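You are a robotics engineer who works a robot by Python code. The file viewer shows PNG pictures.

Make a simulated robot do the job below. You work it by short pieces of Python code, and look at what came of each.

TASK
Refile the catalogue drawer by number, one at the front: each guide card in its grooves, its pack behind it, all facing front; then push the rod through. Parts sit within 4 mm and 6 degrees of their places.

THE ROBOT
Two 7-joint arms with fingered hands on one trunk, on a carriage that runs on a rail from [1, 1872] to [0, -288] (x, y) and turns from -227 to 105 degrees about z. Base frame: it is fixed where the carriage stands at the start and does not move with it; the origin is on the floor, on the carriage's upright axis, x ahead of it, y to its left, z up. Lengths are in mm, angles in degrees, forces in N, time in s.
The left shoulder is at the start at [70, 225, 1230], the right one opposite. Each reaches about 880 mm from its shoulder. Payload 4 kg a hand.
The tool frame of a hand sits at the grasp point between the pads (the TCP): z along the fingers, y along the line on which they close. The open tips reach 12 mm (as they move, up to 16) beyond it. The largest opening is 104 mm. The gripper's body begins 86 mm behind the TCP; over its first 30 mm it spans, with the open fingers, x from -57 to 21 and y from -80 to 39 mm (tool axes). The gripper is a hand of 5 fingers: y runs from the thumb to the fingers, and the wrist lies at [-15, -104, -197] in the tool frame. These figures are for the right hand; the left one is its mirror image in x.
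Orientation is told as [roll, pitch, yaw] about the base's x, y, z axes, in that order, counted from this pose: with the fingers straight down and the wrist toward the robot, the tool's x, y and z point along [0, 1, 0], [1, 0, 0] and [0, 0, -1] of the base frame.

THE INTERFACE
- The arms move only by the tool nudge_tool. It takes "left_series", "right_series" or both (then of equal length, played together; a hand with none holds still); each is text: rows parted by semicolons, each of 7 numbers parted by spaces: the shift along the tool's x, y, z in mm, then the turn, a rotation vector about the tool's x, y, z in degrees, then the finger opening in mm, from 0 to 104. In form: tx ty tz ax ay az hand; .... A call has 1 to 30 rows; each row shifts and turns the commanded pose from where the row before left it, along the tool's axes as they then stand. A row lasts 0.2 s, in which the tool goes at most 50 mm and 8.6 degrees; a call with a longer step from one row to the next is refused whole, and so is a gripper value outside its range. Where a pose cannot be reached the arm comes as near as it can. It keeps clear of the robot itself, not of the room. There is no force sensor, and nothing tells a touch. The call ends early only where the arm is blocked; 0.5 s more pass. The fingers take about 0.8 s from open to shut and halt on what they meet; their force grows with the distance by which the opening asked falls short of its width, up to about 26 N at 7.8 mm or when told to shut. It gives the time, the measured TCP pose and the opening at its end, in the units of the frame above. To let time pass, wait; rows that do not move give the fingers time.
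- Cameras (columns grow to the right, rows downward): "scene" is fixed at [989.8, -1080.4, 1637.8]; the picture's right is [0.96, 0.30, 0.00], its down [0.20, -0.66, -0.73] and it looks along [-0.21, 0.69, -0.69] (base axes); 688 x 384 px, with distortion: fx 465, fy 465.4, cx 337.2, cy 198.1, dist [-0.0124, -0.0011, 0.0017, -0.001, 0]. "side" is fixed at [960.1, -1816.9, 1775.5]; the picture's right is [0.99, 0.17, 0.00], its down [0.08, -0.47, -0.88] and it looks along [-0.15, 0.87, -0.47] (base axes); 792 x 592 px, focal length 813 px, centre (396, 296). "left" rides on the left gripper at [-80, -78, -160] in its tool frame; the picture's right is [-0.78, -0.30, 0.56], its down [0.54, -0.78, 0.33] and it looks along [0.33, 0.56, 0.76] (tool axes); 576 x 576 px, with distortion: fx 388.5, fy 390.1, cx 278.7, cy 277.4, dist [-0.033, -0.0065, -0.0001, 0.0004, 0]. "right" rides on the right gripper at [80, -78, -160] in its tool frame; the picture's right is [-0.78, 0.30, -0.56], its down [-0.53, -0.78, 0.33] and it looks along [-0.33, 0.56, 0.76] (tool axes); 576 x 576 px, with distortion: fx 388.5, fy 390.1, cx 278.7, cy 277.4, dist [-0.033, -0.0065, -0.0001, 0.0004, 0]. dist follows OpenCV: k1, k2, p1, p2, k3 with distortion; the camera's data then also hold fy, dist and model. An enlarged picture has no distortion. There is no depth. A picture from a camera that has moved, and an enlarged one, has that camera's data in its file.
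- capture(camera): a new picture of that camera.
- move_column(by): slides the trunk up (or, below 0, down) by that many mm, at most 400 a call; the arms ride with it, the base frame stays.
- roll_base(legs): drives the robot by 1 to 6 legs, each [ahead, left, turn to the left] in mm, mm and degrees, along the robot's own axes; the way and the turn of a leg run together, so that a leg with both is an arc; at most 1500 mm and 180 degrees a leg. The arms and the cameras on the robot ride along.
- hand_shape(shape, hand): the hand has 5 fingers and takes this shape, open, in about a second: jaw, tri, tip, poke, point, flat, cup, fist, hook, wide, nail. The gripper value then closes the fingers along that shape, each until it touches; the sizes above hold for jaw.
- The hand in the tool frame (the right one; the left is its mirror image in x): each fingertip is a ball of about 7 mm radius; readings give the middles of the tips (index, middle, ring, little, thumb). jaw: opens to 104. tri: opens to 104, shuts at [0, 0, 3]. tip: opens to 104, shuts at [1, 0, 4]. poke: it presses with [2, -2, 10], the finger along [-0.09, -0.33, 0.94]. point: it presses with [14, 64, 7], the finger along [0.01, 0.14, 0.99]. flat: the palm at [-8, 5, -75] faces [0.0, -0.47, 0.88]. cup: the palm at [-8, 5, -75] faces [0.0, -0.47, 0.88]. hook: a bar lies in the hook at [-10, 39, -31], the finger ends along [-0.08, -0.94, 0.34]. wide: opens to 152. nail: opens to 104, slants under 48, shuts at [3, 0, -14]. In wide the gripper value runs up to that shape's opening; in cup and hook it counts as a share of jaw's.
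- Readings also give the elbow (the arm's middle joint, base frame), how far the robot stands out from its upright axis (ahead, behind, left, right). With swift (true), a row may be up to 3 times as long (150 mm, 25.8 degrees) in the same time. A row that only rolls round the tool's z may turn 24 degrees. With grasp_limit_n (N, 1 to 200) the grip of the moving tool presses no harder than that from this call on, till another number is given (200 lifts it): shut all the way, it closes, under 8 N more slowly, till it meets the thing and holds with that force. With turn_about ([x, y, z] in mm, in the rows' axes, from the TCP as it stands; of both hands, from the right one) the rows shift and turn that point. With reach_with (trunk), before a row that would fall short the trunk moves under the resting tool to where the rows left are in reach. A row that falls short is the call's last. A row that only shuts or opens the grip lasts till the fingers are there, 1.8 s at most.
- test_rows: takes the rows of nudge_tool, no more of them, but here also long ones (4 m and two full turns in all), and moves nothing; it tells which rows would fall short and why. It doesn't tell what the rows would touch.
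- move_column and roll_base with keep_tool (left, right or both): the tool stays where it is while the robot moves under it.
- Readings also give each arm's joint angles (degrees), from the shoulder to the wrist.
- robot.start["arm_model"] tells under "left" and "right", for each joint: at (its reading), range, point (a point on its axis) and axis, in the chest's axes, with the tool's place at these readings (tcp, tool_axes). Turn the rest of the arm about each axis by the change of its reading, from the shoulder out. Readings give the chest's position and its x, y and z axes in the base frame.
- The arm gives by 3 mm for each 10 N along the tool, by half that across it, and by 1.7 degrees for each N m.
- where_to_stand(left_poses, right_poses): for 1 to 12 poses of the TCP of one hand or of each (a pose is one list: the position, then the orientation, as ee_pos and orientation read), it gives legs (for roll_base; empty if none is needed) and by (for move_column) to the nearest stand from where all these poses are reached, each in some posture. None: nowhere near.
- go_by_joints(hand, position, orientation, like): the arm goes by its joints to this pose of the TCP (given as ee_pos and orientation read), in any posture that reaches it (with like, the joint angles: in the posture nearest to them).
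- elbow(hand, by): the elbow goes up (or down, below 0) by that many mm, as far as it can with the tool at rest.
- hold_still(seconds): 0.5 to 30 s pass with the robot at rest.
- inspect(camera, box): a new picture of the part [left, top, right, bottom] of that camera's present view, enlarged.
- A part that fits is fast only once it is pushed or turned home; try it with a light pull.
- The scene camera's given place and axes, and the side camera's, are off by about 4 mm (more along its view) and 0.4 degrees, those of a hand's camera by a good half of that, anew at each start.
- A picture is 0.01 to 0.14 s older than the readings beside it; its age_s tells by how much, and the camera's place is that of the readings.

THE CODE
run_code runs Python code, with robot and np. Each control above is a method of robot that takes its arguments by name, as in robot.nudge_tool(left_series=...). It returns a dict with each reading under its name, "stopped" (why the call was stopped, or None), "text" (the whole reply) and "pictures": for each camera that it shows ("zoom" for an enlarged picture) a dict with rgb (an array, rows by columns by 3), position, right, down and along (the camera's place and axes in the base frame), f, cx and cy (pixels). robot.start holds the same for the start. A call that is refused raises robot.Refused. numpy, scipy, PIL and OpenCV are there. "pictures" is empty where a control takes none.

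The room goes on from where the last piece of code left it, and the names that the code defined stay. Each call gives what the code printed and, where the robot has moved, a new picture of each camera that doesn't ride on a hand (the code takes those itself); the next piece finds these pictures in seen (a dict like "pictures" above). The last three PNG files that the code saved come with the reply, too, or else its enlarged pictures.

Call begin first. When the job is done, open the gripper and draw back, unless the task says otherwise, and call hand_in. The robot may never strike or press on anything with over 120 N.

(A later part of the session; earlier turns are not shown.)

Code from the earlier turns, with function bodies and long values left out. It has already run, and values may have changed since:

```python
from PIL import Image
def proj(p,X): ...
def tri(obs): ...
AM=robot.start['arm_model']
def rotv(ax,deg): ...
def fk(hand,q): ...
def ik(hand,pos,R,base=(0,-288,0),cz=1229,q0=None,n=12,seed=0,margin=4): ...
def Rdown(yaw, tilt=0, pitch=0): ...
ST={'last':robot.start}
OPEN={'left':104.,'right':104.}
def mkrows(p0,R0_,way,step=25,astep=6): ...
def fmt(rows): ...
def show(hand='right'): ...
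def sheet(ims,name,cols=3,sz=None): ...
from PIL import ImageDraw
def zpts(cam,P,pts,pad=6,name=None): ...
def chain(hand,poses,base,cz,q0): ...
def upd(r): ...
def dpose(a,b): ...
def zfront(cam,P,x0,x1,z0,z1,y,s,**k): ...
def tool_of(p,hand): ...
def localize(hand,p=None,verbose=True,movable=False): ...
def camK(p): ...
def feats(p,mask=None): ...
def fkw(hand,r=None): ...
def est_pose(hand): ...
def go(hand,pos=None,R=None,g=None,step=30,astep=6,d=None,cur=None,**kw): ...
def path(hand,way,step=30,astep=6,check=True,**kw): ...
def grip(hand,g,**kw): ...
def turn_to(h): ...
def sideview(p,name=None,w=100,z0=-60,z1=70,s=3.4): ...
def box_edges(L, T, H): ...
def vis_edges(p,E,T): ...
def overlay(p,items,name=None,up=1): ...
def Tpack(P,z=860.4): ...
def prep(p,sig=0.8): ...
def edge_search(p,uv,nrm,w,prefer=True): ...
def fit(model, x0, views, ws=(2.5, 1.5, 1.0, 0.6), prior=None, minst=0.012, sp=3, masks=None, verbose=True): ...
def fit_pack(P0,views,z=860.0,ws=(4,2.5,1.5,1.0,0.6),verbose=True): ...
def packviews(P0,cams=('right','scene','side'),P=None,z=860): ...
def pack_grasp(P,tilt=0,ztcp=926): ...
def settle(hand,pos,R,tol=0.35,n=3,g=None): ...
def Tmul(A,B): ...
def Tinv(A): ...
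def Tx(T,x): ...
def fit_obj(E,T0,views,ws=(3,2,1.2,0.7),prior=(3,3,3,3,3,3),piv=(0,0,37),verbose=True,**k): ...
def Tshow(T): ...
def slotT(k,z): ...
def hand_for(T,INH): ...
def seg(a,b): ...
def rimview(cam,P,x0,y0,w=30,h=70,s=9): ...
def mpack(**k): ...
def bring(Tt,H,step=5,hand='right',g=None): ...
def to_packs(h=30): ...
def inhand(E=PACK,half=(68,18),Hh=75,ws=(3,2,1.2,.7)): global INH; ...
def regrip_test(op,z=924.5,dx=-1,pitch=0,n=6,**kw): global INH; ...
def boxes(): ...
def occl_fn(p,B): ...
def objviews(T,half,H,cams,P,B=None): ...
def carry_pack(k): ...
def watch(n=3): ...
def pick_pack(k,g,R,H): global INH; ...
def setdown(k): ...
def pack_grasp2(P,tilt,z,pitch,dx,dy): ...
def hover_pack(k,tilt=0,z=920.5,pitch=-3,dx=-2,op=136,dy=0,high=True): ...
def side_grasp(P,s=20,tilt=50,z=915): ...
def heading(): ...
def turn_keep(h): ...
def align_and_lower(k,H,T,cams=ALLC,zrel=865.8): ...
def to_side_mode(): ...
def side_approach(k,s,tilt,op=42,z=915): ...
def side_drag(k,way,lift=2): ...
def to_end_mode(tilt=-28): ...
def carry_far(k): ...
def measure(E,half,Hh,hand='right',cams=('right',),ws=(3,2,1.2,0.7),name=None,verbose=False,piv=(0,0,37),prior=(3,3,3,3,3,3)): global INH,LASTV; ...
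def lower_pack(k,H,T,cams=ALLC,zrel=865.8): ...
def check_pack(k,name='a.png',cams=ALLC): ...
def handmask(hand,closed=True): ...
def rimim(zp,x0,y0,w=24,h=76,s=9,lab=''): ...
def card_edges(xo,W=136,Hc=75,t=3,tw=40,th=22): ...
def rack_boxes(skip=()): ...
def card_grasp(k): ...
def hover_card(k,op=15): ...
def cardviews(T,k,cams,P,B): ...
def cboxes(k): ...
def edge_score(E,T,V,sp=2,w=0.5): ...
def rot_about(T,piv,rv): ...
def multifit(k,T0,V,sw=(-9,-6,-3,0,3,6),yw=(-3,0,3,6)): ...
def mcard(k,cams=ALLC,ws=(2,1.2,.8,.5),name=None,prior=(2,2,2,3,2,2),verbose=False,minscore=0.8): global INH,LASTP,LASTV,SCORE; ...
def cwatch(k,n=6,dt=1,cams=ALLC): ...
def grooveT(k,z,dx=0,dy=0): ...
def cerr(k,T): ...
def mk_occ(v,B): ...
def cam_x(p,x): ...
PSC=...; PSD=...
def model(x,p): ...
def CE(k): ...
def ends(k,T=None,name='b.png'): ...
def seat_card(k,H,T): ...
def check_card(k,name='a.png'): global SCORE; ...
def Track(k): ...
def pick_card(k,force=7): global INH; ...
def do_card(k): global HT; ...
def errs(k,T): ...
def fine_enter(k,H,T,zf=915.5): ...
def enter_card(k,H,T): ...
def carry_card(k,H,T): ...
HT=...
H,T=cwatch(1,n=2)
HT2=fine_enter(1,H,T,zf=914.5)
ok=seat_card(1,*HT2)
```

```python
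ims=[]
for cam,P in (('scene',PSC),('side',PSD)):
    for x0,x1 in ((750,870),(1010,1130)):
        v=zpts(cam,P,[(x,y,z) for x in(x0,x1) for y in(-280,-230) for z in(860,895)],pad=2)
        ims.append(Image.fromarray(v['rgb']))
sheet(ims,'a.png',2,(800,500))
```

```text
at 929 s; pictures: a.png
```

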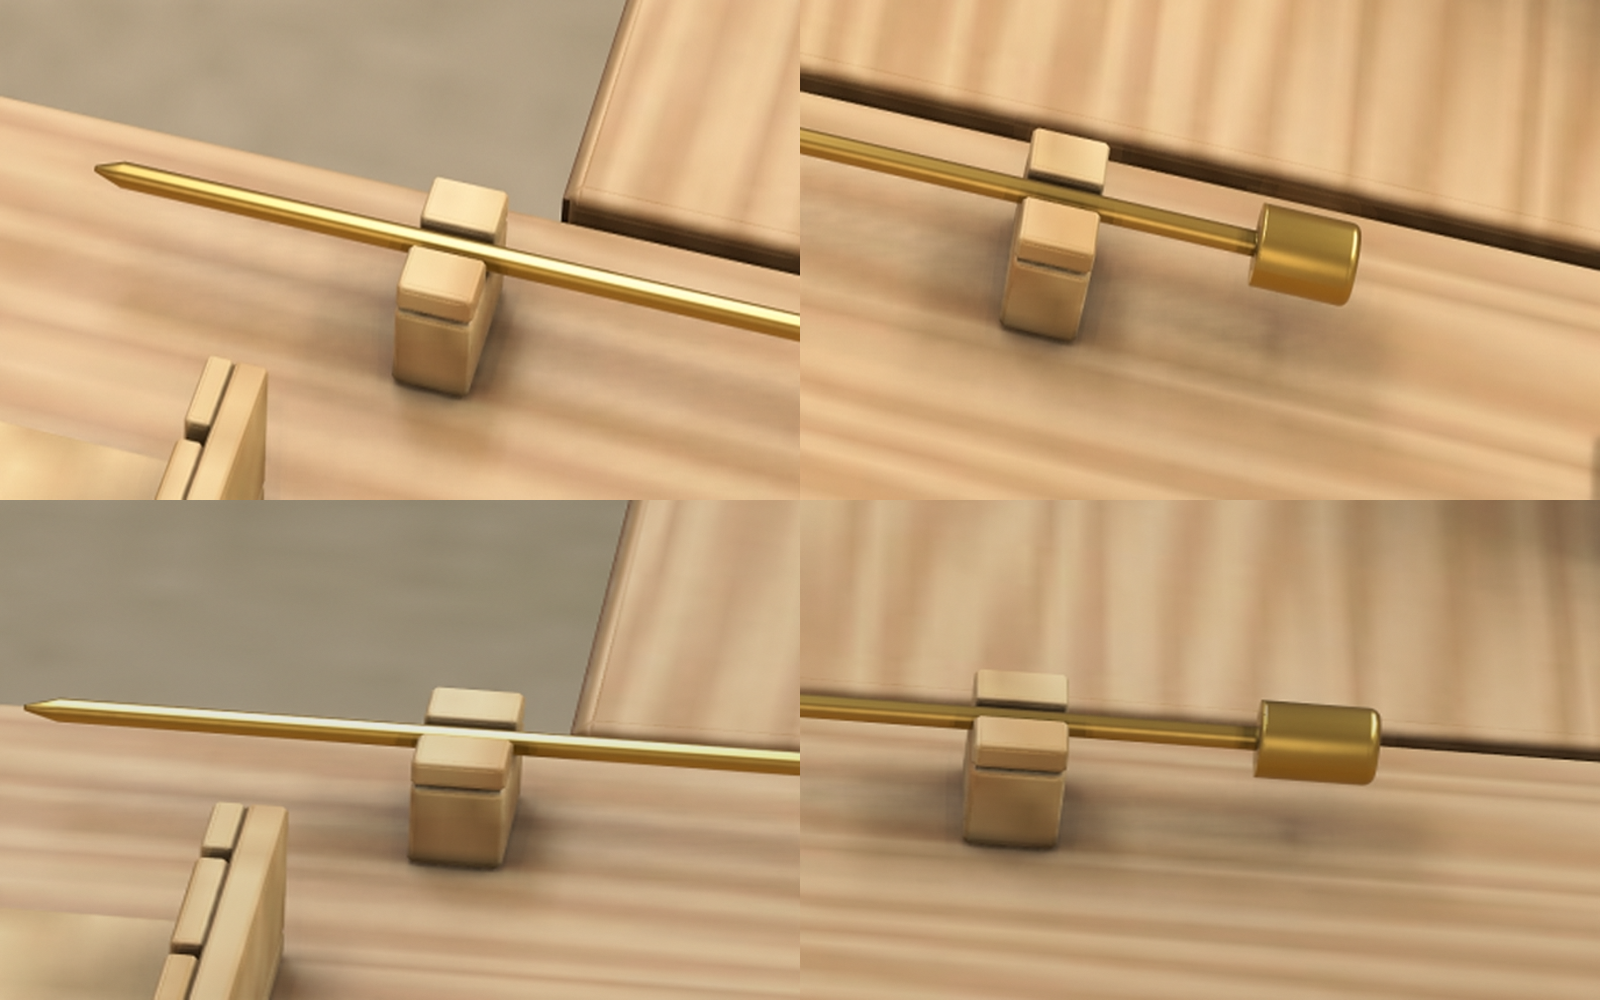

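```python
RV=[]
for cam,P in (('scene',PSC),('side',PSD)):
    for x0,x1 in ((750,870),(1010,1130)):
        RV.append(zpts(cam,P,[(x,y,z) for x in(x0,x1) for y in(-280,-230) for z in(860,895)],pad=2))
def uvs(v,u,w,sz=(800,500)): return (u*v['rgb'].shape[1]/sz[0]-.5,w*v['rgb'].shape[0]/sz[1]-.5)
print([v['rgb'].shape for v in RV])
print('tip',tri([(RV[0],uvs(RV[0],95,170)),(RV[2],uvs(RV[2],25,207))]))
print('shoulder',tri([(RV[1],uvs(RV[1],458,243)),(RV[3],uvs(RV[3],458,238))]))
print('end',tri([(RV[1],uvs(RV[1],555,265)),(RV[3],uvs(RV[3],579,247))]))
print('rest1 top front corners',tri([(RV[0],uvs(RV[0],398,288)),(RV[2],uvs(RV[2],412,263))]),tri([(RV[0],uvs(RV[0],474,305)),(RV[2],uvs(RV[2],505,270))]))
print('rest2',tri([(RV[1],uvs(RV[1],216,236)),(RV[3],uvs(RV[3],169,247))]))
```

```text
[(382, 688, 3), (382, 688, 3), (592, 792, 3), (592, 792, 3)]
tip (array([ 743.48, -254.89,  882.34]), [0.028338433926230065, 0.02833843392594048])
shoulder (array([1078.72, -253.11,  881.58]), [0.2315775171691231, 0.23157751716926692])
end (array([1098.71, -252.84,  881.36]), [0.03356754844994328, 0.03356754844985251])
rest1 top front corners (array([ 811.35, -269.66,  884.32]), [0.22958218517711343, 0.2295821851774369]) (array([ 826.96, -269.27,  884.06]), [0.23720853522294505, 0.23720853522268423])
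rest2 (array([1030.2 , -266.93,  882.42]), [0.29673596328649804, 0.2967359632866056])
at 929 s; pictures: 2338_zoom.png, 2339_zoom.png, 2340_zoom.png
```

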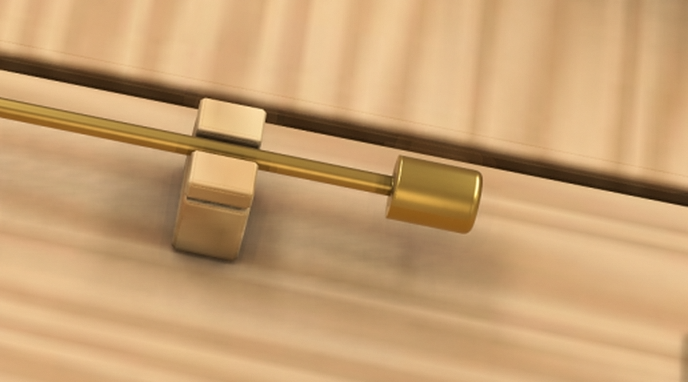

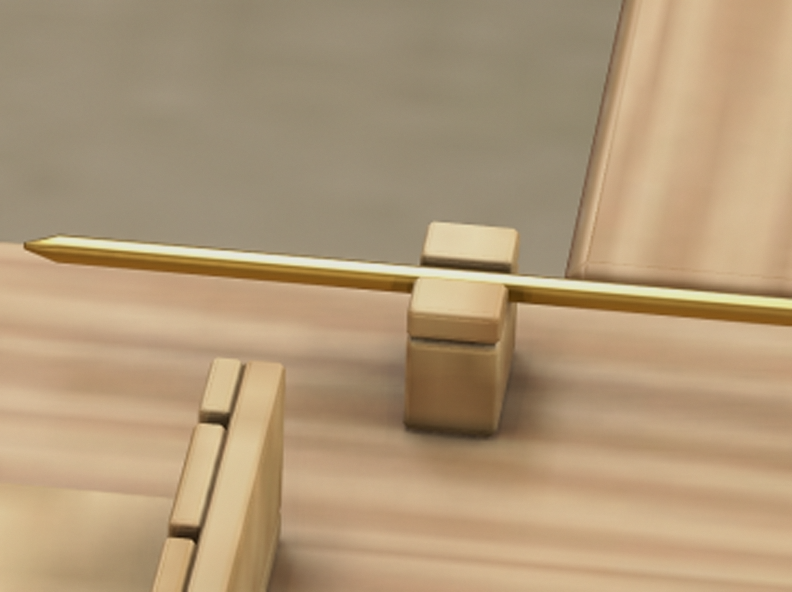

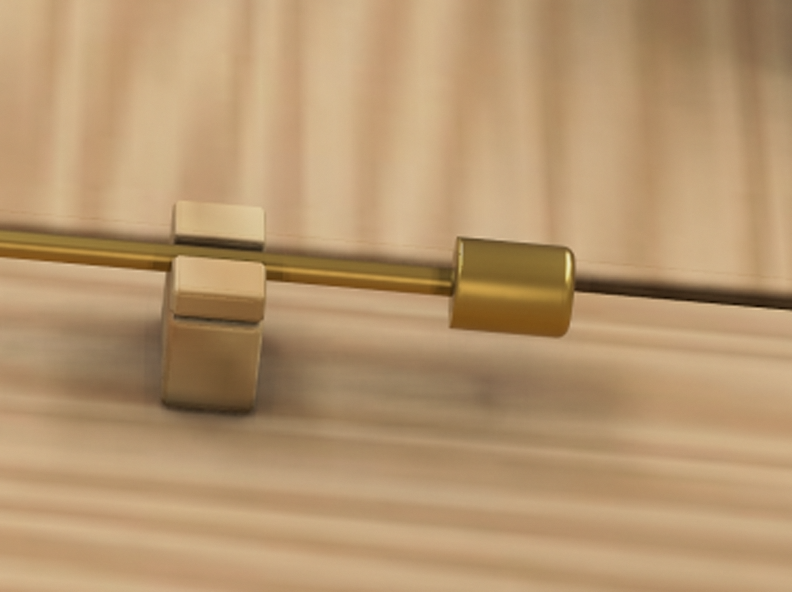

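```python
print(AM['right']['range'])
q=ST['last']['right_joint angles'];pts=fk('right',q)[2];print([p.round(0) for p in pts]);print(np.linalg.norm(pts[3]-pts[1]),np.linalg.norm(pts[5]-pts[3]))
print(Rdown(90,20),Rdown(90,0,20))
import time
t0=time.time()
for gx in (950,978):
  for tau in (10,15,20,25,30):
    res=[]
    for h in (45,60,72):
      for cz in (1130,1230):
        for pit in (0,-15,15):
            R=rotv([1,0,0],pit)@Rdown(90,-tau) if Rdown(90,-tau)[0,2]>0 else rotv([1,0,0],pit)@Rdown(90,tau)
            o=ik('right',(gx,-254,882),R,(0,-288,h),cz,q0=[55,85,-50,30,100,-40,-60],n=2)[0]
            res.append((o[0],h,cz,pit,o[1].tolist(),o[2].tolist()))
    res.sort(key=lambda a:a[0]);print(gx,tau,sum(r[0]<1 for r in res),res[0])
print(time.time()-t0)
```

```text
[[-66.0, 170.0], [-23.0, 147.0], [-147.0, 147.0], [2.0, 144.0], [-164.0, 164.0], [-115.0, 115.0], [-172.0, 172.0]]
[array([  70., -155.,    0.]), array([  70., -225.,    0.]), array([  27., -316.,   16.]), array([ -56., -538.,   49.]), array([  37., -574.,   17.]), array([ 239., -611.,  -53.]), array([ 259., -579.,  -93.])]
340.62902045819453 320.7050284288854
[[-0.94  0.   -0.34]
 [ 0.    1.    0.  ]
 [ 0.34  0.   -0.94]] [[-1.    0.   -0.  ]
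 [ 0.    0.94 -0.34]
 [ 0.   -0.34 -0.94]]
950 10 0 (np.float64(23.1), 72, 1130, -15, [73.0, 75.0, -48.0, 7.0, 86.0, -75.0, -95.0], [576.0, -297.0, 1113.0])
950 15 0 (np.float64(11.7), 72, 1130, -15, [88.0, 75.0, -138.0, 7.0, -17.0, 70.0, 79.0], [576.0, -298.0, 1112.0])
950 20 1 (np.float64(0.5), 72, 1130, -15, [87.0, 75.0, -136.0, 7.0, -17.0, 68.0, 76.0], [576.0, -299.0, 1111.0])
950 25 7 (np.float64(0.0), 60, 1130, 0, [58.0, 69.0, -34.0, 24.0, 99.0, -65.0, -97.0], [562.0, -394.0, 1075.0])
950 30 11 (np.float64(0.0), 45, 1130, 0, [76.0, 45.0, -37.0, 12.0, 85.0, -60.0, -103.0], [546.0, -389.0, 1084.0])
978 10 0 (np.float64(42.0), 72, 1130, -15, [88.0, 75.0, -139.0, 7.0, -17.0, 68.0, 81.0], [576.0, -296.0, 1112.0])
978 15 0 (np.float64(30.8), 72, 1130, -15, [88.0, 75.0, -138.0, 7.0, -16.0, 66.0, 78.0], [576.0, -297.0, 1111.0])
978 20 0 (np.float64(19.7), 72, 1130, -15, [87.0, 75.0, -138.0, 7.0, -14.0, 64.0, 75.0], [576.0, -298.0, 1109.0])
978 25 0 (np.float64(8.8), 72, 1130, -15, [85.0, 75.0, -138.0, 7.0, -12.0, 62.0, 72.0], [575.0, -299.0, 1107.0])
978 30 1 (np.float64(0.0), 72, 1130, -15, [53.0, 79.0, -40.0, 17.0, 98.0, -62.0, -103.0], [573.0, -328.0, 1098.0])
26.58164644241333
at 929 s; pictures: none, as the robot has not moved
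```

```python
def Rins(tau,roll=0): return rotv([0,1,0],-roll)@Rdown(0,-tau)
print(Rins(25,20))
for h in (0,25):
  for cz in (1130,1230):
    for roll in (0,20,35):
        o=chain('right',[((524,y,877),Rins(25,roll)) for y in(-890,-790,-690)],(0,-288,h),cz,[55,85,-50,100,60,-40,-20])
        print(h,cz,roll,[(float(a[0]),a[1].astype(int).tolist()) for a in (o[0],o[2])],o[0][2],o[2][2])
ims=[zfront(c,P,509,539,856,892,-640,20,step=1,lab=5) for c,P in(('scene',PSC),('side',PSD))]
sheet(ims,'a.png',2)
```

```text
[[ 0.14  0.94  0.31]
 [ 0.91  0.   -0.42]
 [-0.4   0.34 -0.85]]
0 1130 0 [(0.0, [34, 86, -42, 96, 52, -51, 15]), (0.0, [41, 68, -46, 119, 33, -82, 35])] [ 103. -851. 1107.] [ 173. -823. 1034.]
0 1130 20 [(0.0, [31, 95, -56, 104, 13, -30, 63]), (0.0, [25, 74, -41, 127, 8, -70, 56])] [  72. -853. 1148.] [ 127. -837. 1041.]
0 1130 35 [(0.0, [32, 96, -66, 105, -30, -35, 109]), (0.0, [8, 73, -34, 128, -17, -65, 72])] [  68. -853. 1148.] [ 102. -836. 1025.]
0 1230 0 [(0.0, [32, 80, -53, 90, 41, -41, 24]), (0.0, [36, 66, -55, 112, 22, -71, 43])] [ 120. -845. 1173.] [ 170. -816. 1111.]
0 1230 20 [(0.0, [18, 85, -52, 95, -9, -29, 80]), (0.0, [17, 67, -47, 117, -7, -63, 64])] [  96. -850. 1191.] [ 126. -821. 1096.]
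0 1230 35 [(0.0, [11, 84, -53, 94, -46, -38, 118]), (0.0, [8, 66, -45, 116, -33, -62, 82])] [  92. -849. 1179.] [ 105. -817. 1081.]
25 1130 0 [(0.0, [36, 125, -85, 102, 45, -15, 49]), (0.0, [40, 118, -72, 131, 35, -53, 67])] [ 186. -769. 1276.] [ 210. -779. 1246.]
25 1130 20 [(0.0, [66, 129, -106, 106, -16, -19, 97]), (0.0, [48, 119, -92, 136, -5, -58, 95])] [ 108. -790. 1208.] [ 189. -788. 1227.]
25 1130 35 [(0.0, [72, 130, -117, 106, -54, -32, 133]), (0.0, [69, 118, -117, 136, -30, -67, 105])] [  95. -793. 1183.] [ 164. -800. 1174.]
25 1230 0 [(0.0, [48, 113, -101, 95, 14, -18, 76]), (0.0, [34, 106, -81, 123, 16, -53, 82])] [ 213. -790. 1306.] [ 265. -780. 1293.]
25 1230 20 [(0.0, [59, 114, -120, 98, -44, -33, 133]), (0.0, [50, 104, -108, 126, -19, -65, 108])] [ 191. -797. 1285.] [ 253. -788. 1266.]
25 1230 35 [(0.0, [78, 115, -138, 95, -60, -48, 145]), (0.0, [68, 100, -134, 123, -37, -79, 121])] [ 169. -802. 1244.] [ 261. -787. 1233.]
at 929 s; pictures: a.png
```

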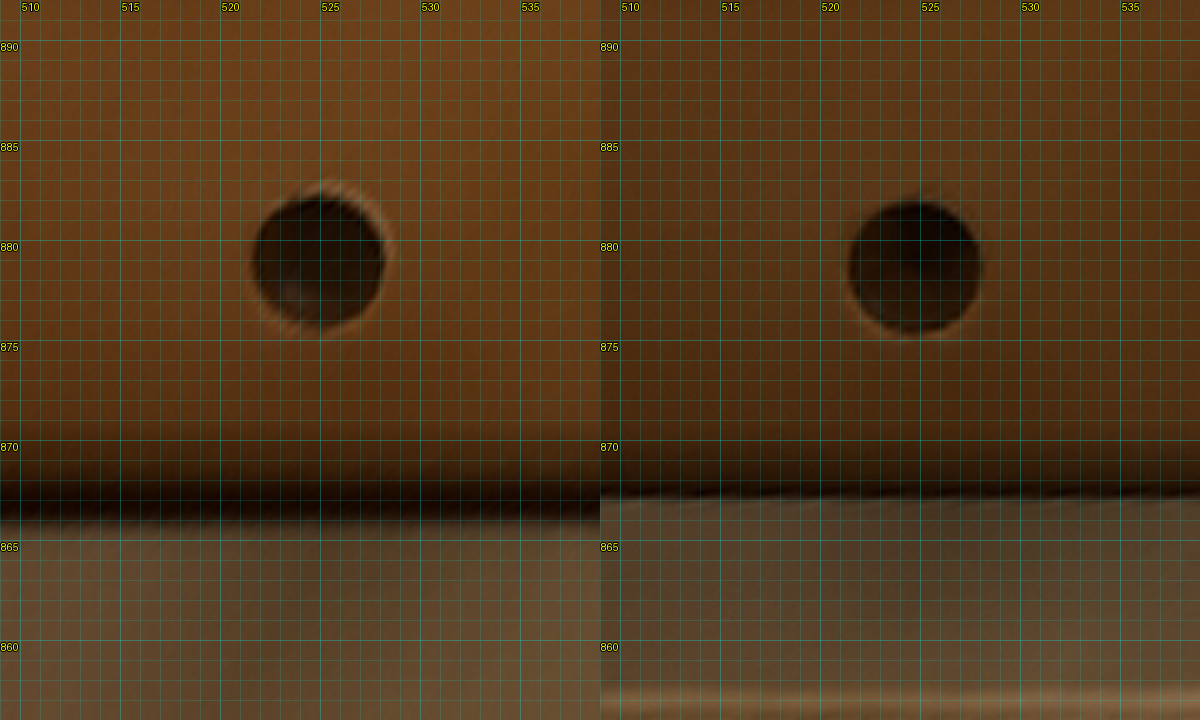

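```python
HOLE=np.array([524.6,-639.8,878.5])
p,R=est_pose('right')
path('right',[((p[0],p[1],1060),R,13,25),((540,-760,1060),Rdown(50),13,30),((524,-850,1020),Rdown(10),13,30)])
r=grip('right',5);r=ST['last'];print(r['right_joint angles'],r['right_elbow'],r['right_fingertips'])
p,R=est_pose('right')
pts=[p+R@[a,b,c] for a in(-30,30) for b in(-45,45) for c in(-70,15)]
ims=[zpts(c,P,pts,pad=2)['rgb'] for c,P in(('scene',PSC),('side',PSD))]
sheet(ims,'a.png',2,(800,800))
```

```text
[57.0, 125.8, -85.6, 88.7, 136.4, -37.2, -42.2] [140.8, -787.7, 1331.1] [[9.0, 9.5, 4.1], [-7.7, 8.3, 4.0], [-24.4, -7.0, -55.1], [-35.5, -9.1, -61.8], [-0.3, -10.4, 2.4]]
at 934 s; pictures: scene, side, a.png
```

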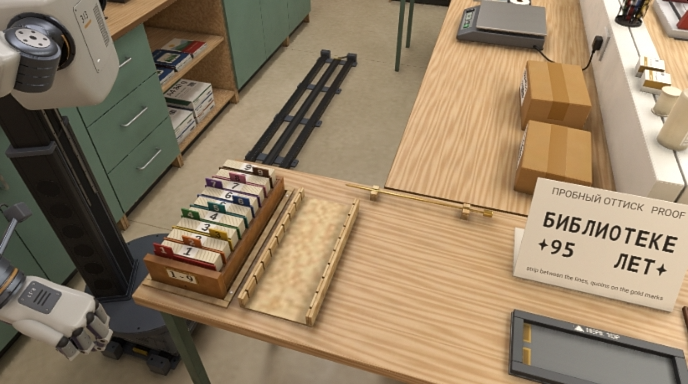

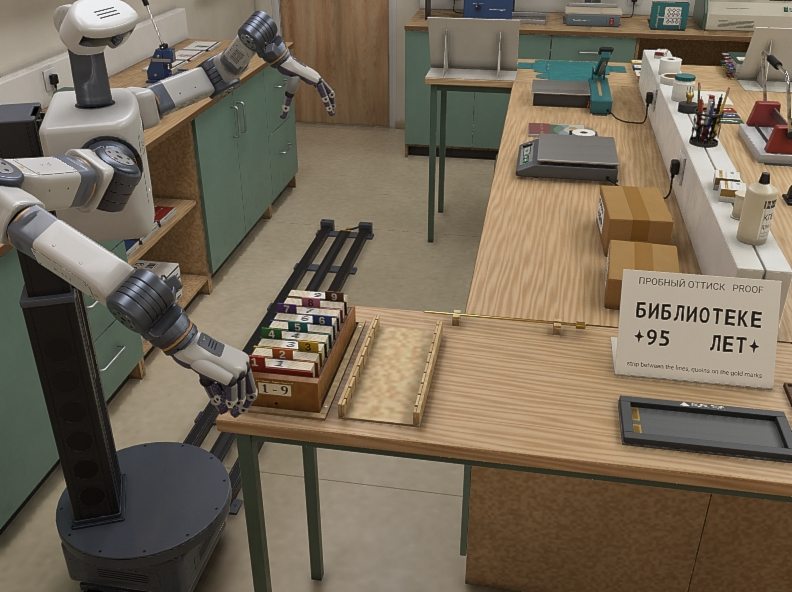

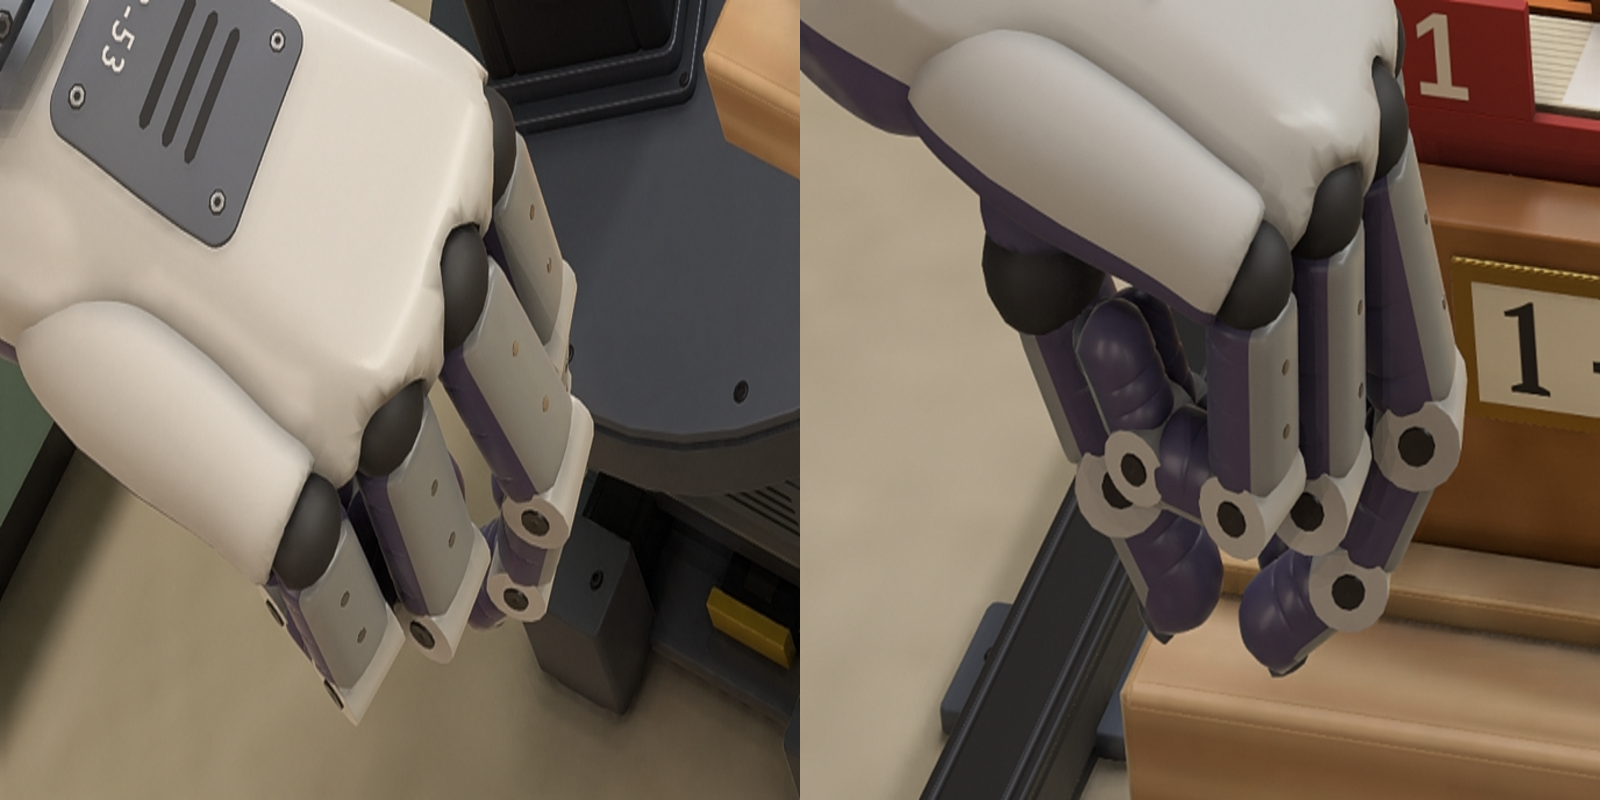

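```python
def Rrod(tau,pit=0): return rotv([1,0,0],pit)@Rdown(90,-tau)
for h,cz in ((60,1130),(60,1180),(70,1130),(70,1180)):
    for pit in (0,-15):
        o=chain('right',[((1005,-253.5,882),Rrod(45,pit)),((890,-254,880),Rrod(45,pit)),((863,-254,879),Rrod(5,pit)),((863,-254,879),Rrod(0,pit)),((863,-254,879),Rrod(-5,pit))],(0,-288,h),cz,[55,85,-50,40,100,-50,-90])
        print(h,cz,pit)
        for a in o: print('    ',a[0],a[1],a[2])
```

```text
60 1130 0
     0.0 [  51.   68.  -28.   24.  105.  -47. -115.] [ 558. -393. 1057.]
     0.0 [ 46.  98. -72.  77. 136. -14. -97.] [ 516. -524. 1154.]
     0.0 [ 38.  73. -15.  40.  98. -80. -77.] [ 550. -434. 1060.]
     0.0 [ 52.  67. -13.  28.  84. -89. -80.] [ 559. -393. 1062.]
     4.4 [ 74.  63. -30.   7.  81. -91. -88.] [ 569. -349. 1102.]
60 1130 -15
     0.0 [  60.   67.  -43.   27.   90.  -47. -105.] [ 563. -381. 1071.]
     0.0 [ 32.  96. -53.  78.  91. -26. -62.] [ 525. -509. 1151.]
     0.0 [ 70.  76. -65.  41. 102. -77. -70.] [ 561. -416. 1102.]
     0.0 [ 69.  68. -50.  28.  90. -86. -74.] [ 566. -378. 1091.]
     3.9 [ 81.  60. -54.   7.  84. -90. -82.] [ 570. -322. 1112.]
60 1180 0
     1.5 [  59.   61.  -36.    7.  115.  -47. -131.] [ 562. -349. 1104.]
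     0.0 [  58.   94.  -89.   74.  157.  -10. -119.] [ 524. -512. 1182.]
     0.0 [ 41.  74. -35.  36. 113. -72. -83.] [ 551. -432. 1112.]
     0.0 [ 54.  67. -30.  21.  98. -82. -86.] [ 560. -384. 1108.]
     8.4 [ 66.  62. -38.   7.  96. -86. -90.] [ 566. -349. 1127.]
60 1180 -15
     0.0 [  58.   61.  -34.   17.   88.  -45. -114.] [ 561. -352. 1102.]
     0.0 [ 16.  92. -42.  75.  90. -20. -61.] [ 532. -498. 1184.]
     0.0 [ 54.  72. -46.  38.  96. -75. -73.] [ 558. -408. 1120.]
     0.0 [ 60.  64. -37.  23.  83. -83. -78.] [ 563. -363. 1115.]
     6.9 [ 72.  59. -41.   7.  78. -85. -84.] [ 567. -322. 1137.]
70 1130 0
     0.0 [  17.   84.  -31.   27.  150.  -42. -125.] [ 562. -387. 1092.]
     0.0 [  76.  111. -102.   78.  143.  -16. -107.] [ 504. -507. 1152.]
     0.0 [ 49.  95. -73.  42. 148. -67. -89.] [ 553. -421. 1143.]
     0.0 [ 25.  89. -39.  30. 140. -77. -87.] [ 562. -395. 1119.]
     2.3 [ 62.  77. -39.   7. 103. -92. -91.] [ 573. -330. 1101.]
70 1130 -15
     0.0 [  26.   83.  -31.   32.  114.  -42. -108.] [ 564. -380. 1094.]
     0.0 [ 34. 110. -74.  80. 126. -13. -85.] [ 524. -459. 1215.]
     0.0 [ 35.  92. -48.  44. 121. -71. -75.] [ 559. -405. 1137.]
     0.0 [ 34.  84. -27.  34. 103. -83. -75.] [ 566. -377. 1102.]
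     0.0 [ 65.  73. -18.  12.  64. -94. -83.] [ 575. -311. 1102.]
70 1180 0
     0.0 [  29.   74.  -21.   14.  131.  -47. -131.] [ 563. -348. 1100.]
     0.0 [-40.  56.  54.  74.  87. -39. -88.] [ 472. -497. 1035.]
     0.0 [-15.  75.  28.  38. 107. -75. -84.] [ 546. -415. 1102.]
     0.0 [ 15.  75.  12.  24.  96. -84. -87.] [ 559. -373. 1102.]
     6.3 [ 47.  73.  -7.   7.  85. -89. -93.] [ 570. -329. 1126.]
70 1180 -15
     0.0 [  28.   77.  -28.   25.  113.  -41. -115.] [ 564. -359. 1112.]
     0.0 [ 34. 105. -78.  77. 137.  -7. -96.] [ 537. -446. 1240.]
     0.0 [ 20.  89. -39.  42. 125. -66. -78.] [ 562. -396. 1168.]
     0.0 [ 27.  79. -20.  30. 100. -80. -78.] [ 565. -366. 1125.]
     2.7 [ 61.  71. -36.   7.  85. -87. -87.] [ 573. -302. 1136.]
at 934 s; pictures: none, as the robot has not moved
```

```python
p,R=est_pose('right')
path('right',[((p[0],p[1],1120),R,5,30),((620,-600,1170),Rdown(50,-15),5,35)])
turn_to(65)
upd(robot.hand_shape(shape='tip',hand='right'));OPEN['right']=104
grip('right',22)
upd(robot.move_column(by=-85))
r=ST['last'];print(r['text'])
```

```text
time_s: 943.7
left_ee_pos: [70.7, 253.3, 1135.1]
left_orientation: [0.0, 0.0, 65.1]
left_opening: 103.7
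left_shape: jaw
left_fingertips: [[-5.7, 57.8, 3.4], [11.1, 59.4, 3.6], [28.2, 59.7, 0.1], [43.0, 57.0, -19.5], [-0.3, -58.3, 1.9]]
left_joint angles: [93.9, 43.3, -59.8, 113.5, 70.3, -104.3, 61.3]
left_elbow: [-265.1, 197.6, 1175.5]
right_ee_pos: [675.4, -129.4, 1086.6]
right_orientation: [-15.3, 0.1, 89.5]
right_opening: 19.9
right_shape: tip
right_fingertips: [[0.9, 17.0, 3.8], [-9.4, -3.7, -47.2], [-24.4, -7.0, -55.1], [-37.6, -8.8, -62.2], [-0.2, -18.6, 2.8]]
right_joint angles: [30.7, 120.5, -32.1, 104.9, 122.3, -46.7, -34.8]
right_elbow: [473.4, -506.0, 1298.0]
trunk travel left (down, up): [-641.0, 299.0]
robot x, y, heading: [-1.5, -287.3, 64.9]
stands out: [2211.0, 253.0, 1119.0, 606.0]
chest position: [-0.7, -288.7, 1145.5]
chest axes: [[0.4225, 0.9064, 0.0004], [-0.9064, 0.4225, -0.0001], [-0.0003, -0.0003, 1.0]]
at 944 s; pictures: scene, side
```

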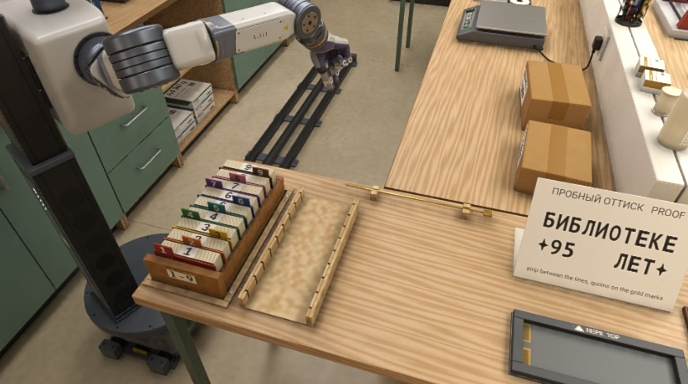

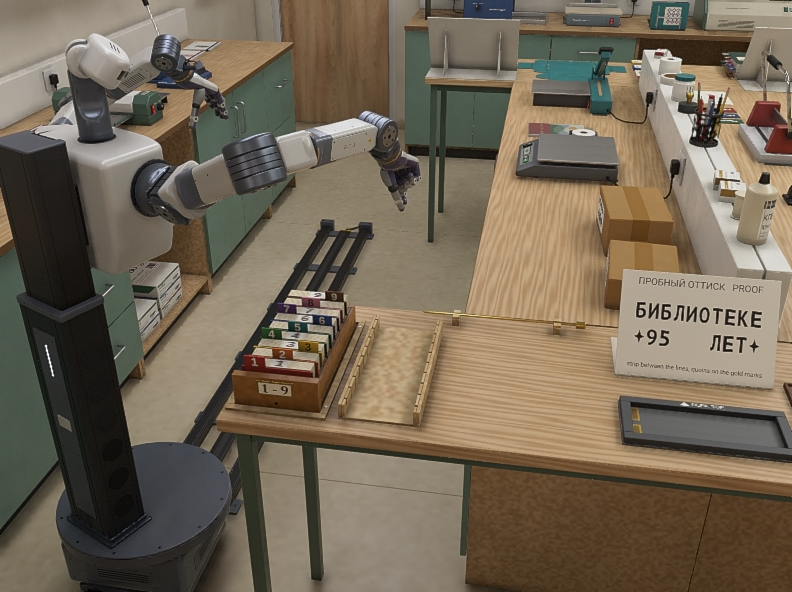

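```python
RG=Rrod(45,-6)
path('right',[((820,-250,1020),Rrod(35,-6),22,35),((980,-254,930),RG,22,30)])
r=ST['last'];print(r['right_joint angles'],r['right_elbow'],r['right_ee_pos'])
RODP=dict(L=335.2,r=2.5,Lc=6.5,rt=0.6,Lk=20,Rk=8)
def rod_edges(T,p,s0=0,s1=400,P=None):
    P=P or RODP;o=(np.array(p['position'])-T[0])@T[1];n=np.array([0,-o[2],o[1]]);n/=np.linalg.norm(n);ex=np.array([1.,0,0]);E=[]
    for sg in(-1,1):
        E.append(seg(ex*0.3+sg*n*P['rt'],ex*P['Lc']+sg*n*P['r']))
        for a in np.arange(P['Lc']+1,P['L']-8,20): E.append(seg(ex*a+sg*n*P['r'],ex*min(a+20,P['L']-6)+sg*n*P['r']))
        E.append(seg(ex*(P['L']+2)+sg*n*P['Rk'],ex*(P['L']+P['Lk']-3)+sg*n*P['Rk']))
    return E
def rodT(tip,d):
    d=np.array(d,float);d/=np.linalg.norm(d);y=np.cross([0,0,1],d);y/=np.linalg.norm(y);return np.array(tip,float),np.c_[d,y,np.cross(d,y)]
def rod_at(T,s): return T[0]+T[1][:,0]*s
def rod_views(T,ss,cams=('scene','side'),P=None,w=35):
    V=[]
    for c in cams:
        for s in ss:
            X=rod_at(T,s);PP={'right':P,'scene':PSC,'side':PSD}[c]
            V.append(zpts(c,PP,[X+np.array([a,b,cc]) for a in(-w,w) for b in(-w,w) for cc in(-8,8)],pad=0));V[-1]['cam']=c
    return V
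def fit_rod(T0,V,ws=(1.5,1,.6,.4),prior=(2,3,3,3,3),verbose=True):
    A=T0[0];B=rod_at(T0,335.2)
    def TT(x): 
        a=A+T0[1]@x[:3];b=B+T0[1]@[x[0],x[3],x[4]];return rodT(a,b-a)
    def model(x,p):
        T=TT(x);return rod_edges(T,p),T,p
    x=fit(model,np.zeros(5),V,ws=ws,prior=np.array(prior,float),sp=1.5,verbose=verbose);return TT(x)
def rod_ov(v,T,col=(0,255,0,255)):
    im=Image.fromarray(v['rgb']);d=ImageDraw.Draw(im,'RGBA')
    for a,b,_ in rod_edges(T,v):
        X=T[0]+np.linspace(a,b,max(2,int(np.linalg.norm(b-a)/3)))@T[1].T
        if ((X-v['position'])@v['along']<30).any(): continue
        for u,w in proj(v,X)+.5: d.ellipse([u-1,w-1,u+1,w+1],fill=col)
    return im
def rshow(T):
    d=T[1][:,0];return 'tip %s shoulder %s yaw %.2f slope %.2f'%(T[0].round(2),rod_at(T,335.2).round(2),np.degrees(np.arctan2(d[1],d[0])),np.degrees(np.arcsin(d[2])))
ROD=rodT((743.5,-254.9,882.3),np.array([1078.7,-253.1,881.6])-[743.5,-254.9,882.3])
P=localize('right',movable=True);H=tool_of(P,'right');print(H[0],est_pose('right')[0])
V=rod_views(ROD,(30,325))+rod_views(ROD,(220,),('right',),P)
ROD=fit_rod(ROD,V);print(rshow(ROD))
sheet([rod_ov(v,ROD) for v in V]+[rod_ov(P,ROD)],'a.png',3,(600,500))
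```

```text
[52.9, 89.4, -64.9, 47.2, 127.5, -35.6, -102.9] [551.0, -444.9, 1138.6] [980.7, -254.2, 929.1]
loc n 62 inl 40 d [-0.08  1.12 -0.36 -0.02  0.02  0.01] sd [0.24 0.15 0.25 0.03 0.06 0.02]
[ 980.03 -253.18  929.3 ] [ 980.14 -254.29  929.74]
fit n 524 inl 487 med 0.08 x [-0.33  2.48 -1.77 -0.65  0.15] sd [0.32 0.2  0.17 0.12 0.11]
tip [ 743.15 -252.42  880.53] shoulder [1078.34 -253.75  881.75] yaw -0.23 slope 0.21
at 947 s; pictures: scene, side, a.png
```

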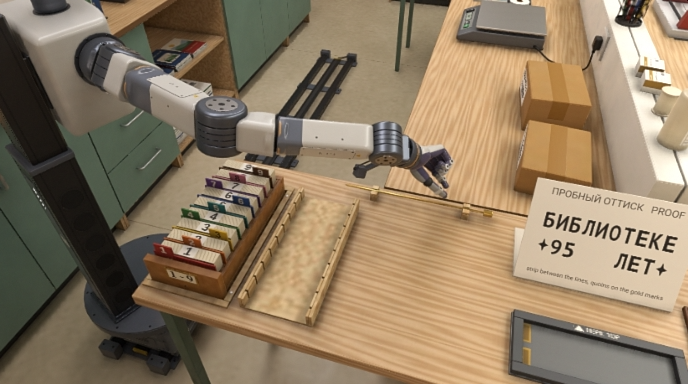

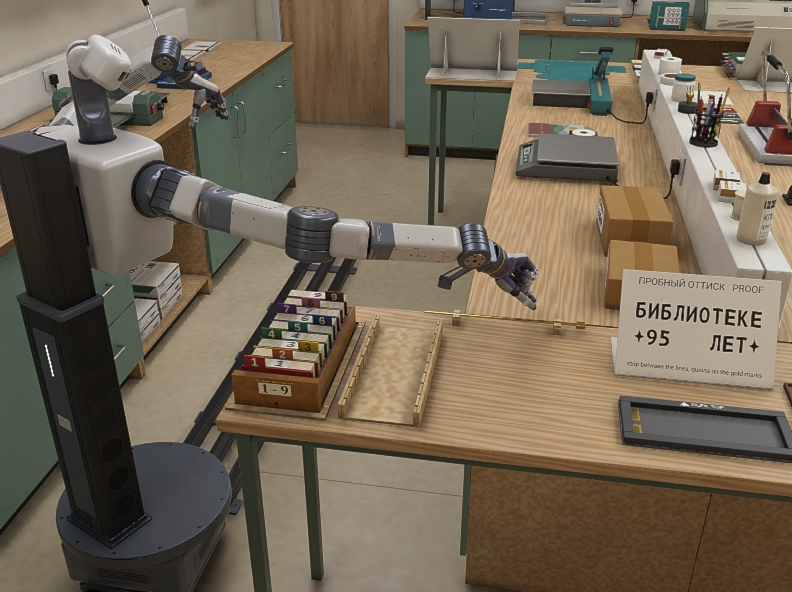

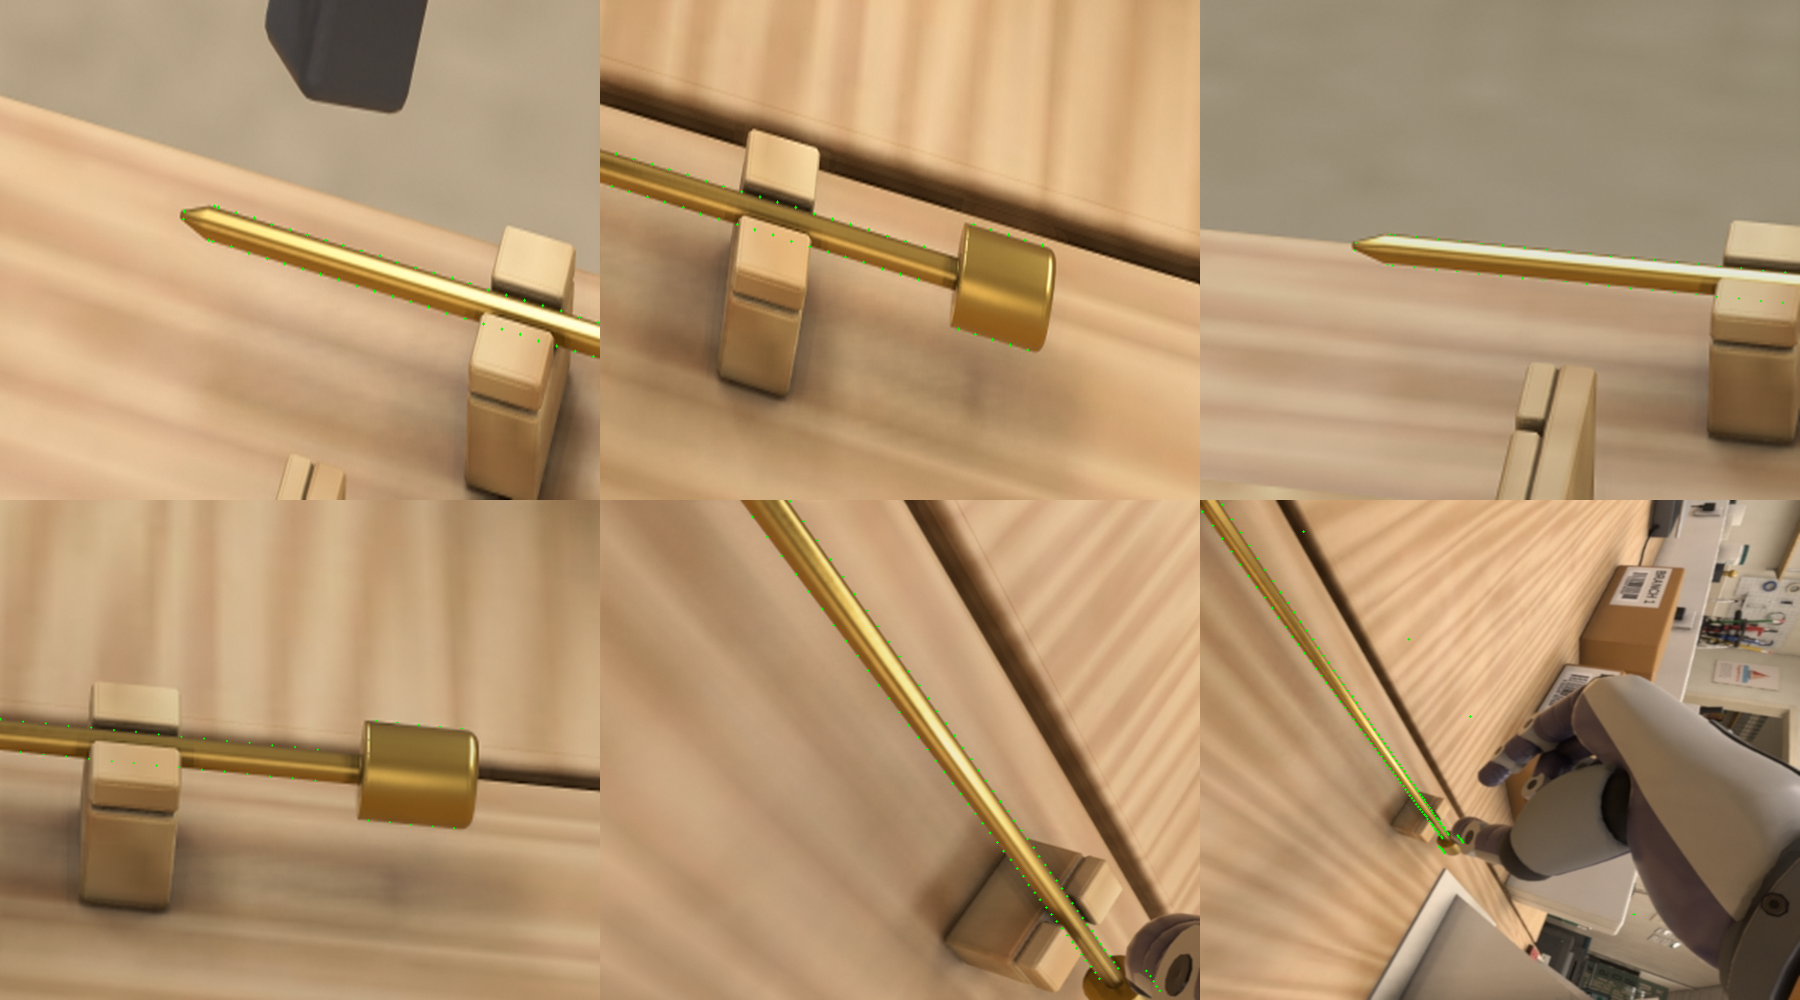

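```python
ROD=rodT((743.3,-253.2,881.2),(335.2,-0.4,0.2))
PC_tip=np.array([0.4,-0.6,3.3])
def pinch_pose(X,R,pc): return np.array(X,float)-R@pc,R
g,R=pinch_pose((1003,-253.4,880.8),RG,PC_tip)
print(robot.test_rows(right_series=fmt(mkrows(*est_pose('right'),[(g+[0,0,20],R,20),(g,R,20)],15,5)))['text'])
go('right',g+[-3,0,18],R,cur=H,step=12)
P=localize('right',movable=True);H=tool_of(P,'right');print(dpose(H,(g,R)))
go('right',g,R,cur=H,step=5)
P=localize('right',movable=True);H=tool_of(P,'right');print(dpose(H,(g,R)));r=ST['last'];print(r['right_joint angles'],r['right_elbow'])
V=rod_views(ROD,(260,),('right','scene','side'),P,w=30)
sheet([rod_ov(v,ROD) for v in V],'a.png',3,(600,600))
```

```text
every row is in reach
right fingertips at the last pose, as now bent (base frame): [[1004.0, -235.0, 878.0], [974.0, -253.0, 923.0], [980.0, -254.0, 940.0], [984.0, -255.0, 954.0], [1004.0, -272.0, 883.0]]
loc n 39 inl 23 d [-0.47  0.29  0.41  0.04 -0.01 -0.07] sd [0.27 0.22 0.28 0.04 0.07 0.02]
[-2.71 -0.74 19.34 -0.03 -0.28  0.06]
loc n 33 inl 19 d [-0.9   0.47  0.35 -0.01 -0.03 -0.14] sd [0.3  0.27 0.28 0.04 0.08 0.03]
[ 0.11 -0.53  0.16 -0.07 -0.34 -0.07]
[50.9, 79.5, -61.9, 30.8, 134.5, -38.0, -116.3] [562.9, -396.5, 1098.8]
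at 949 s; pictures: scene, side, a.png
```

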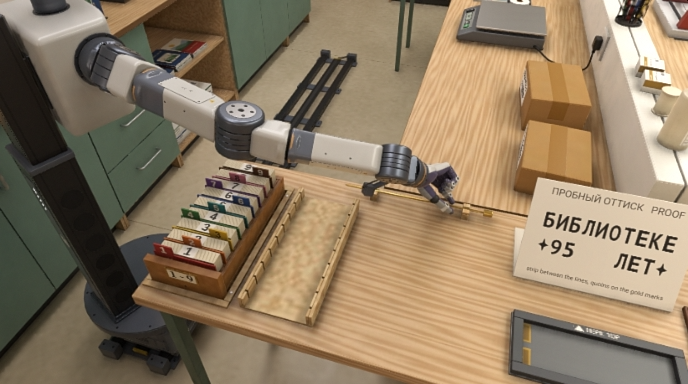

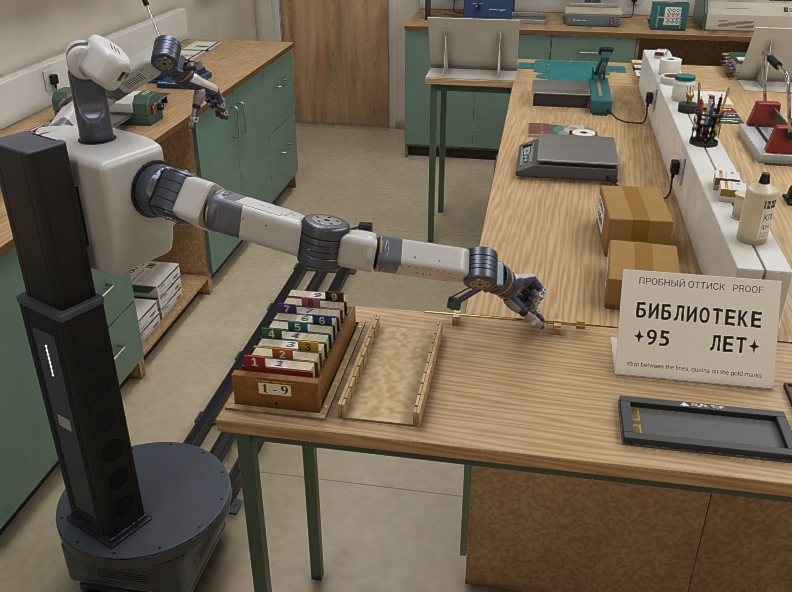

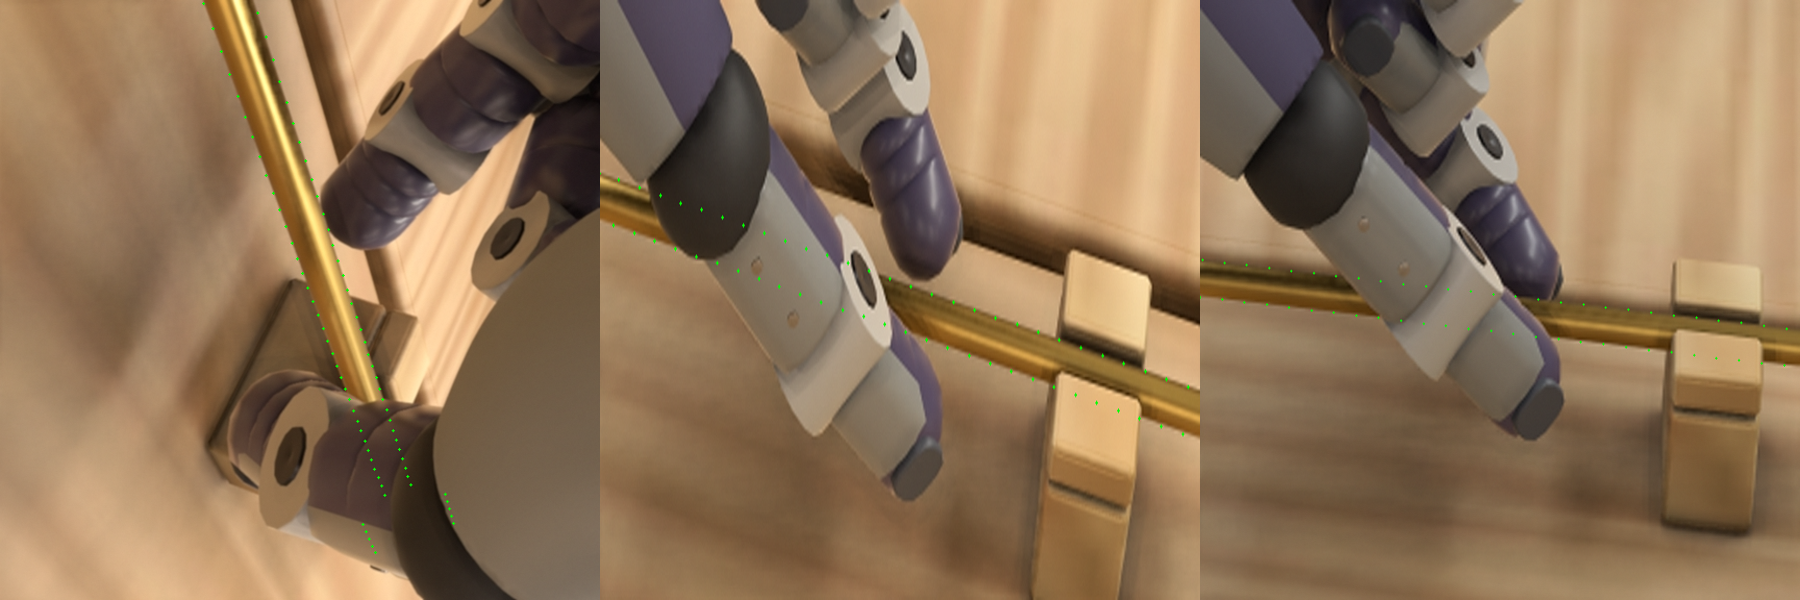

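```python
r=grip('right',0,grasp_limit_n=7);r=upd(robot.hold_still(seconds=1.5));print(r['right_opening'],r['right_fingertips'][0],r['right_fingertips'][4])
go('right',d=(0,0,4),step=2);r=upd(robot.hold_still(seconds=1));print(r['right_opening'],r['right_fingertips'][0],r['right_fingertips'][4],r['right_ee_pos'])
P=localize('right',movable=True);H=tool_of(P,'right');print(H[0])
T0=rodT(ROD[0]+[0,0,-1.5],(335.2,-0.4,7.3))
V=rod_views(T0,(30,325))+rod_views(T0,(240,),('right',),P)
T=fit_rod(T0,V,ws=(2.5,1.5,1,.6,.4));print(rshow(T))
sheet([rod_ov(v,T) for v in V],'a.png',3,(600,500))
```

```text
0.0 [2.1, 4.3, 4.4] [0.0, -10.1, 2.8]
0.0 [2.1, 4.3, 4.4] [0.0, -10.1, 2.8] [1001.9, -252.5, 885.8]
loc n 32 inl 18 d [-0.73  0.44  0.18 -0.03  0.05 -0.01] sd [0.29 0.24 0.28 0.04 0.08 0.03]
[1001.05 -252.7   886.31]
fit n 477 inl 439 med 0.107 x [-0.28 -1.3  -0.25 -1.86  0.31] sd [0.3  0.26 0.21 0.18 0.14]
tip [ 743.03 -254.5   879.44] shoulder [1078.13 -255.46  887.3 ] yaw -0.16 slope 1.34
at 954 s; pictures: scene, side, a.png
```

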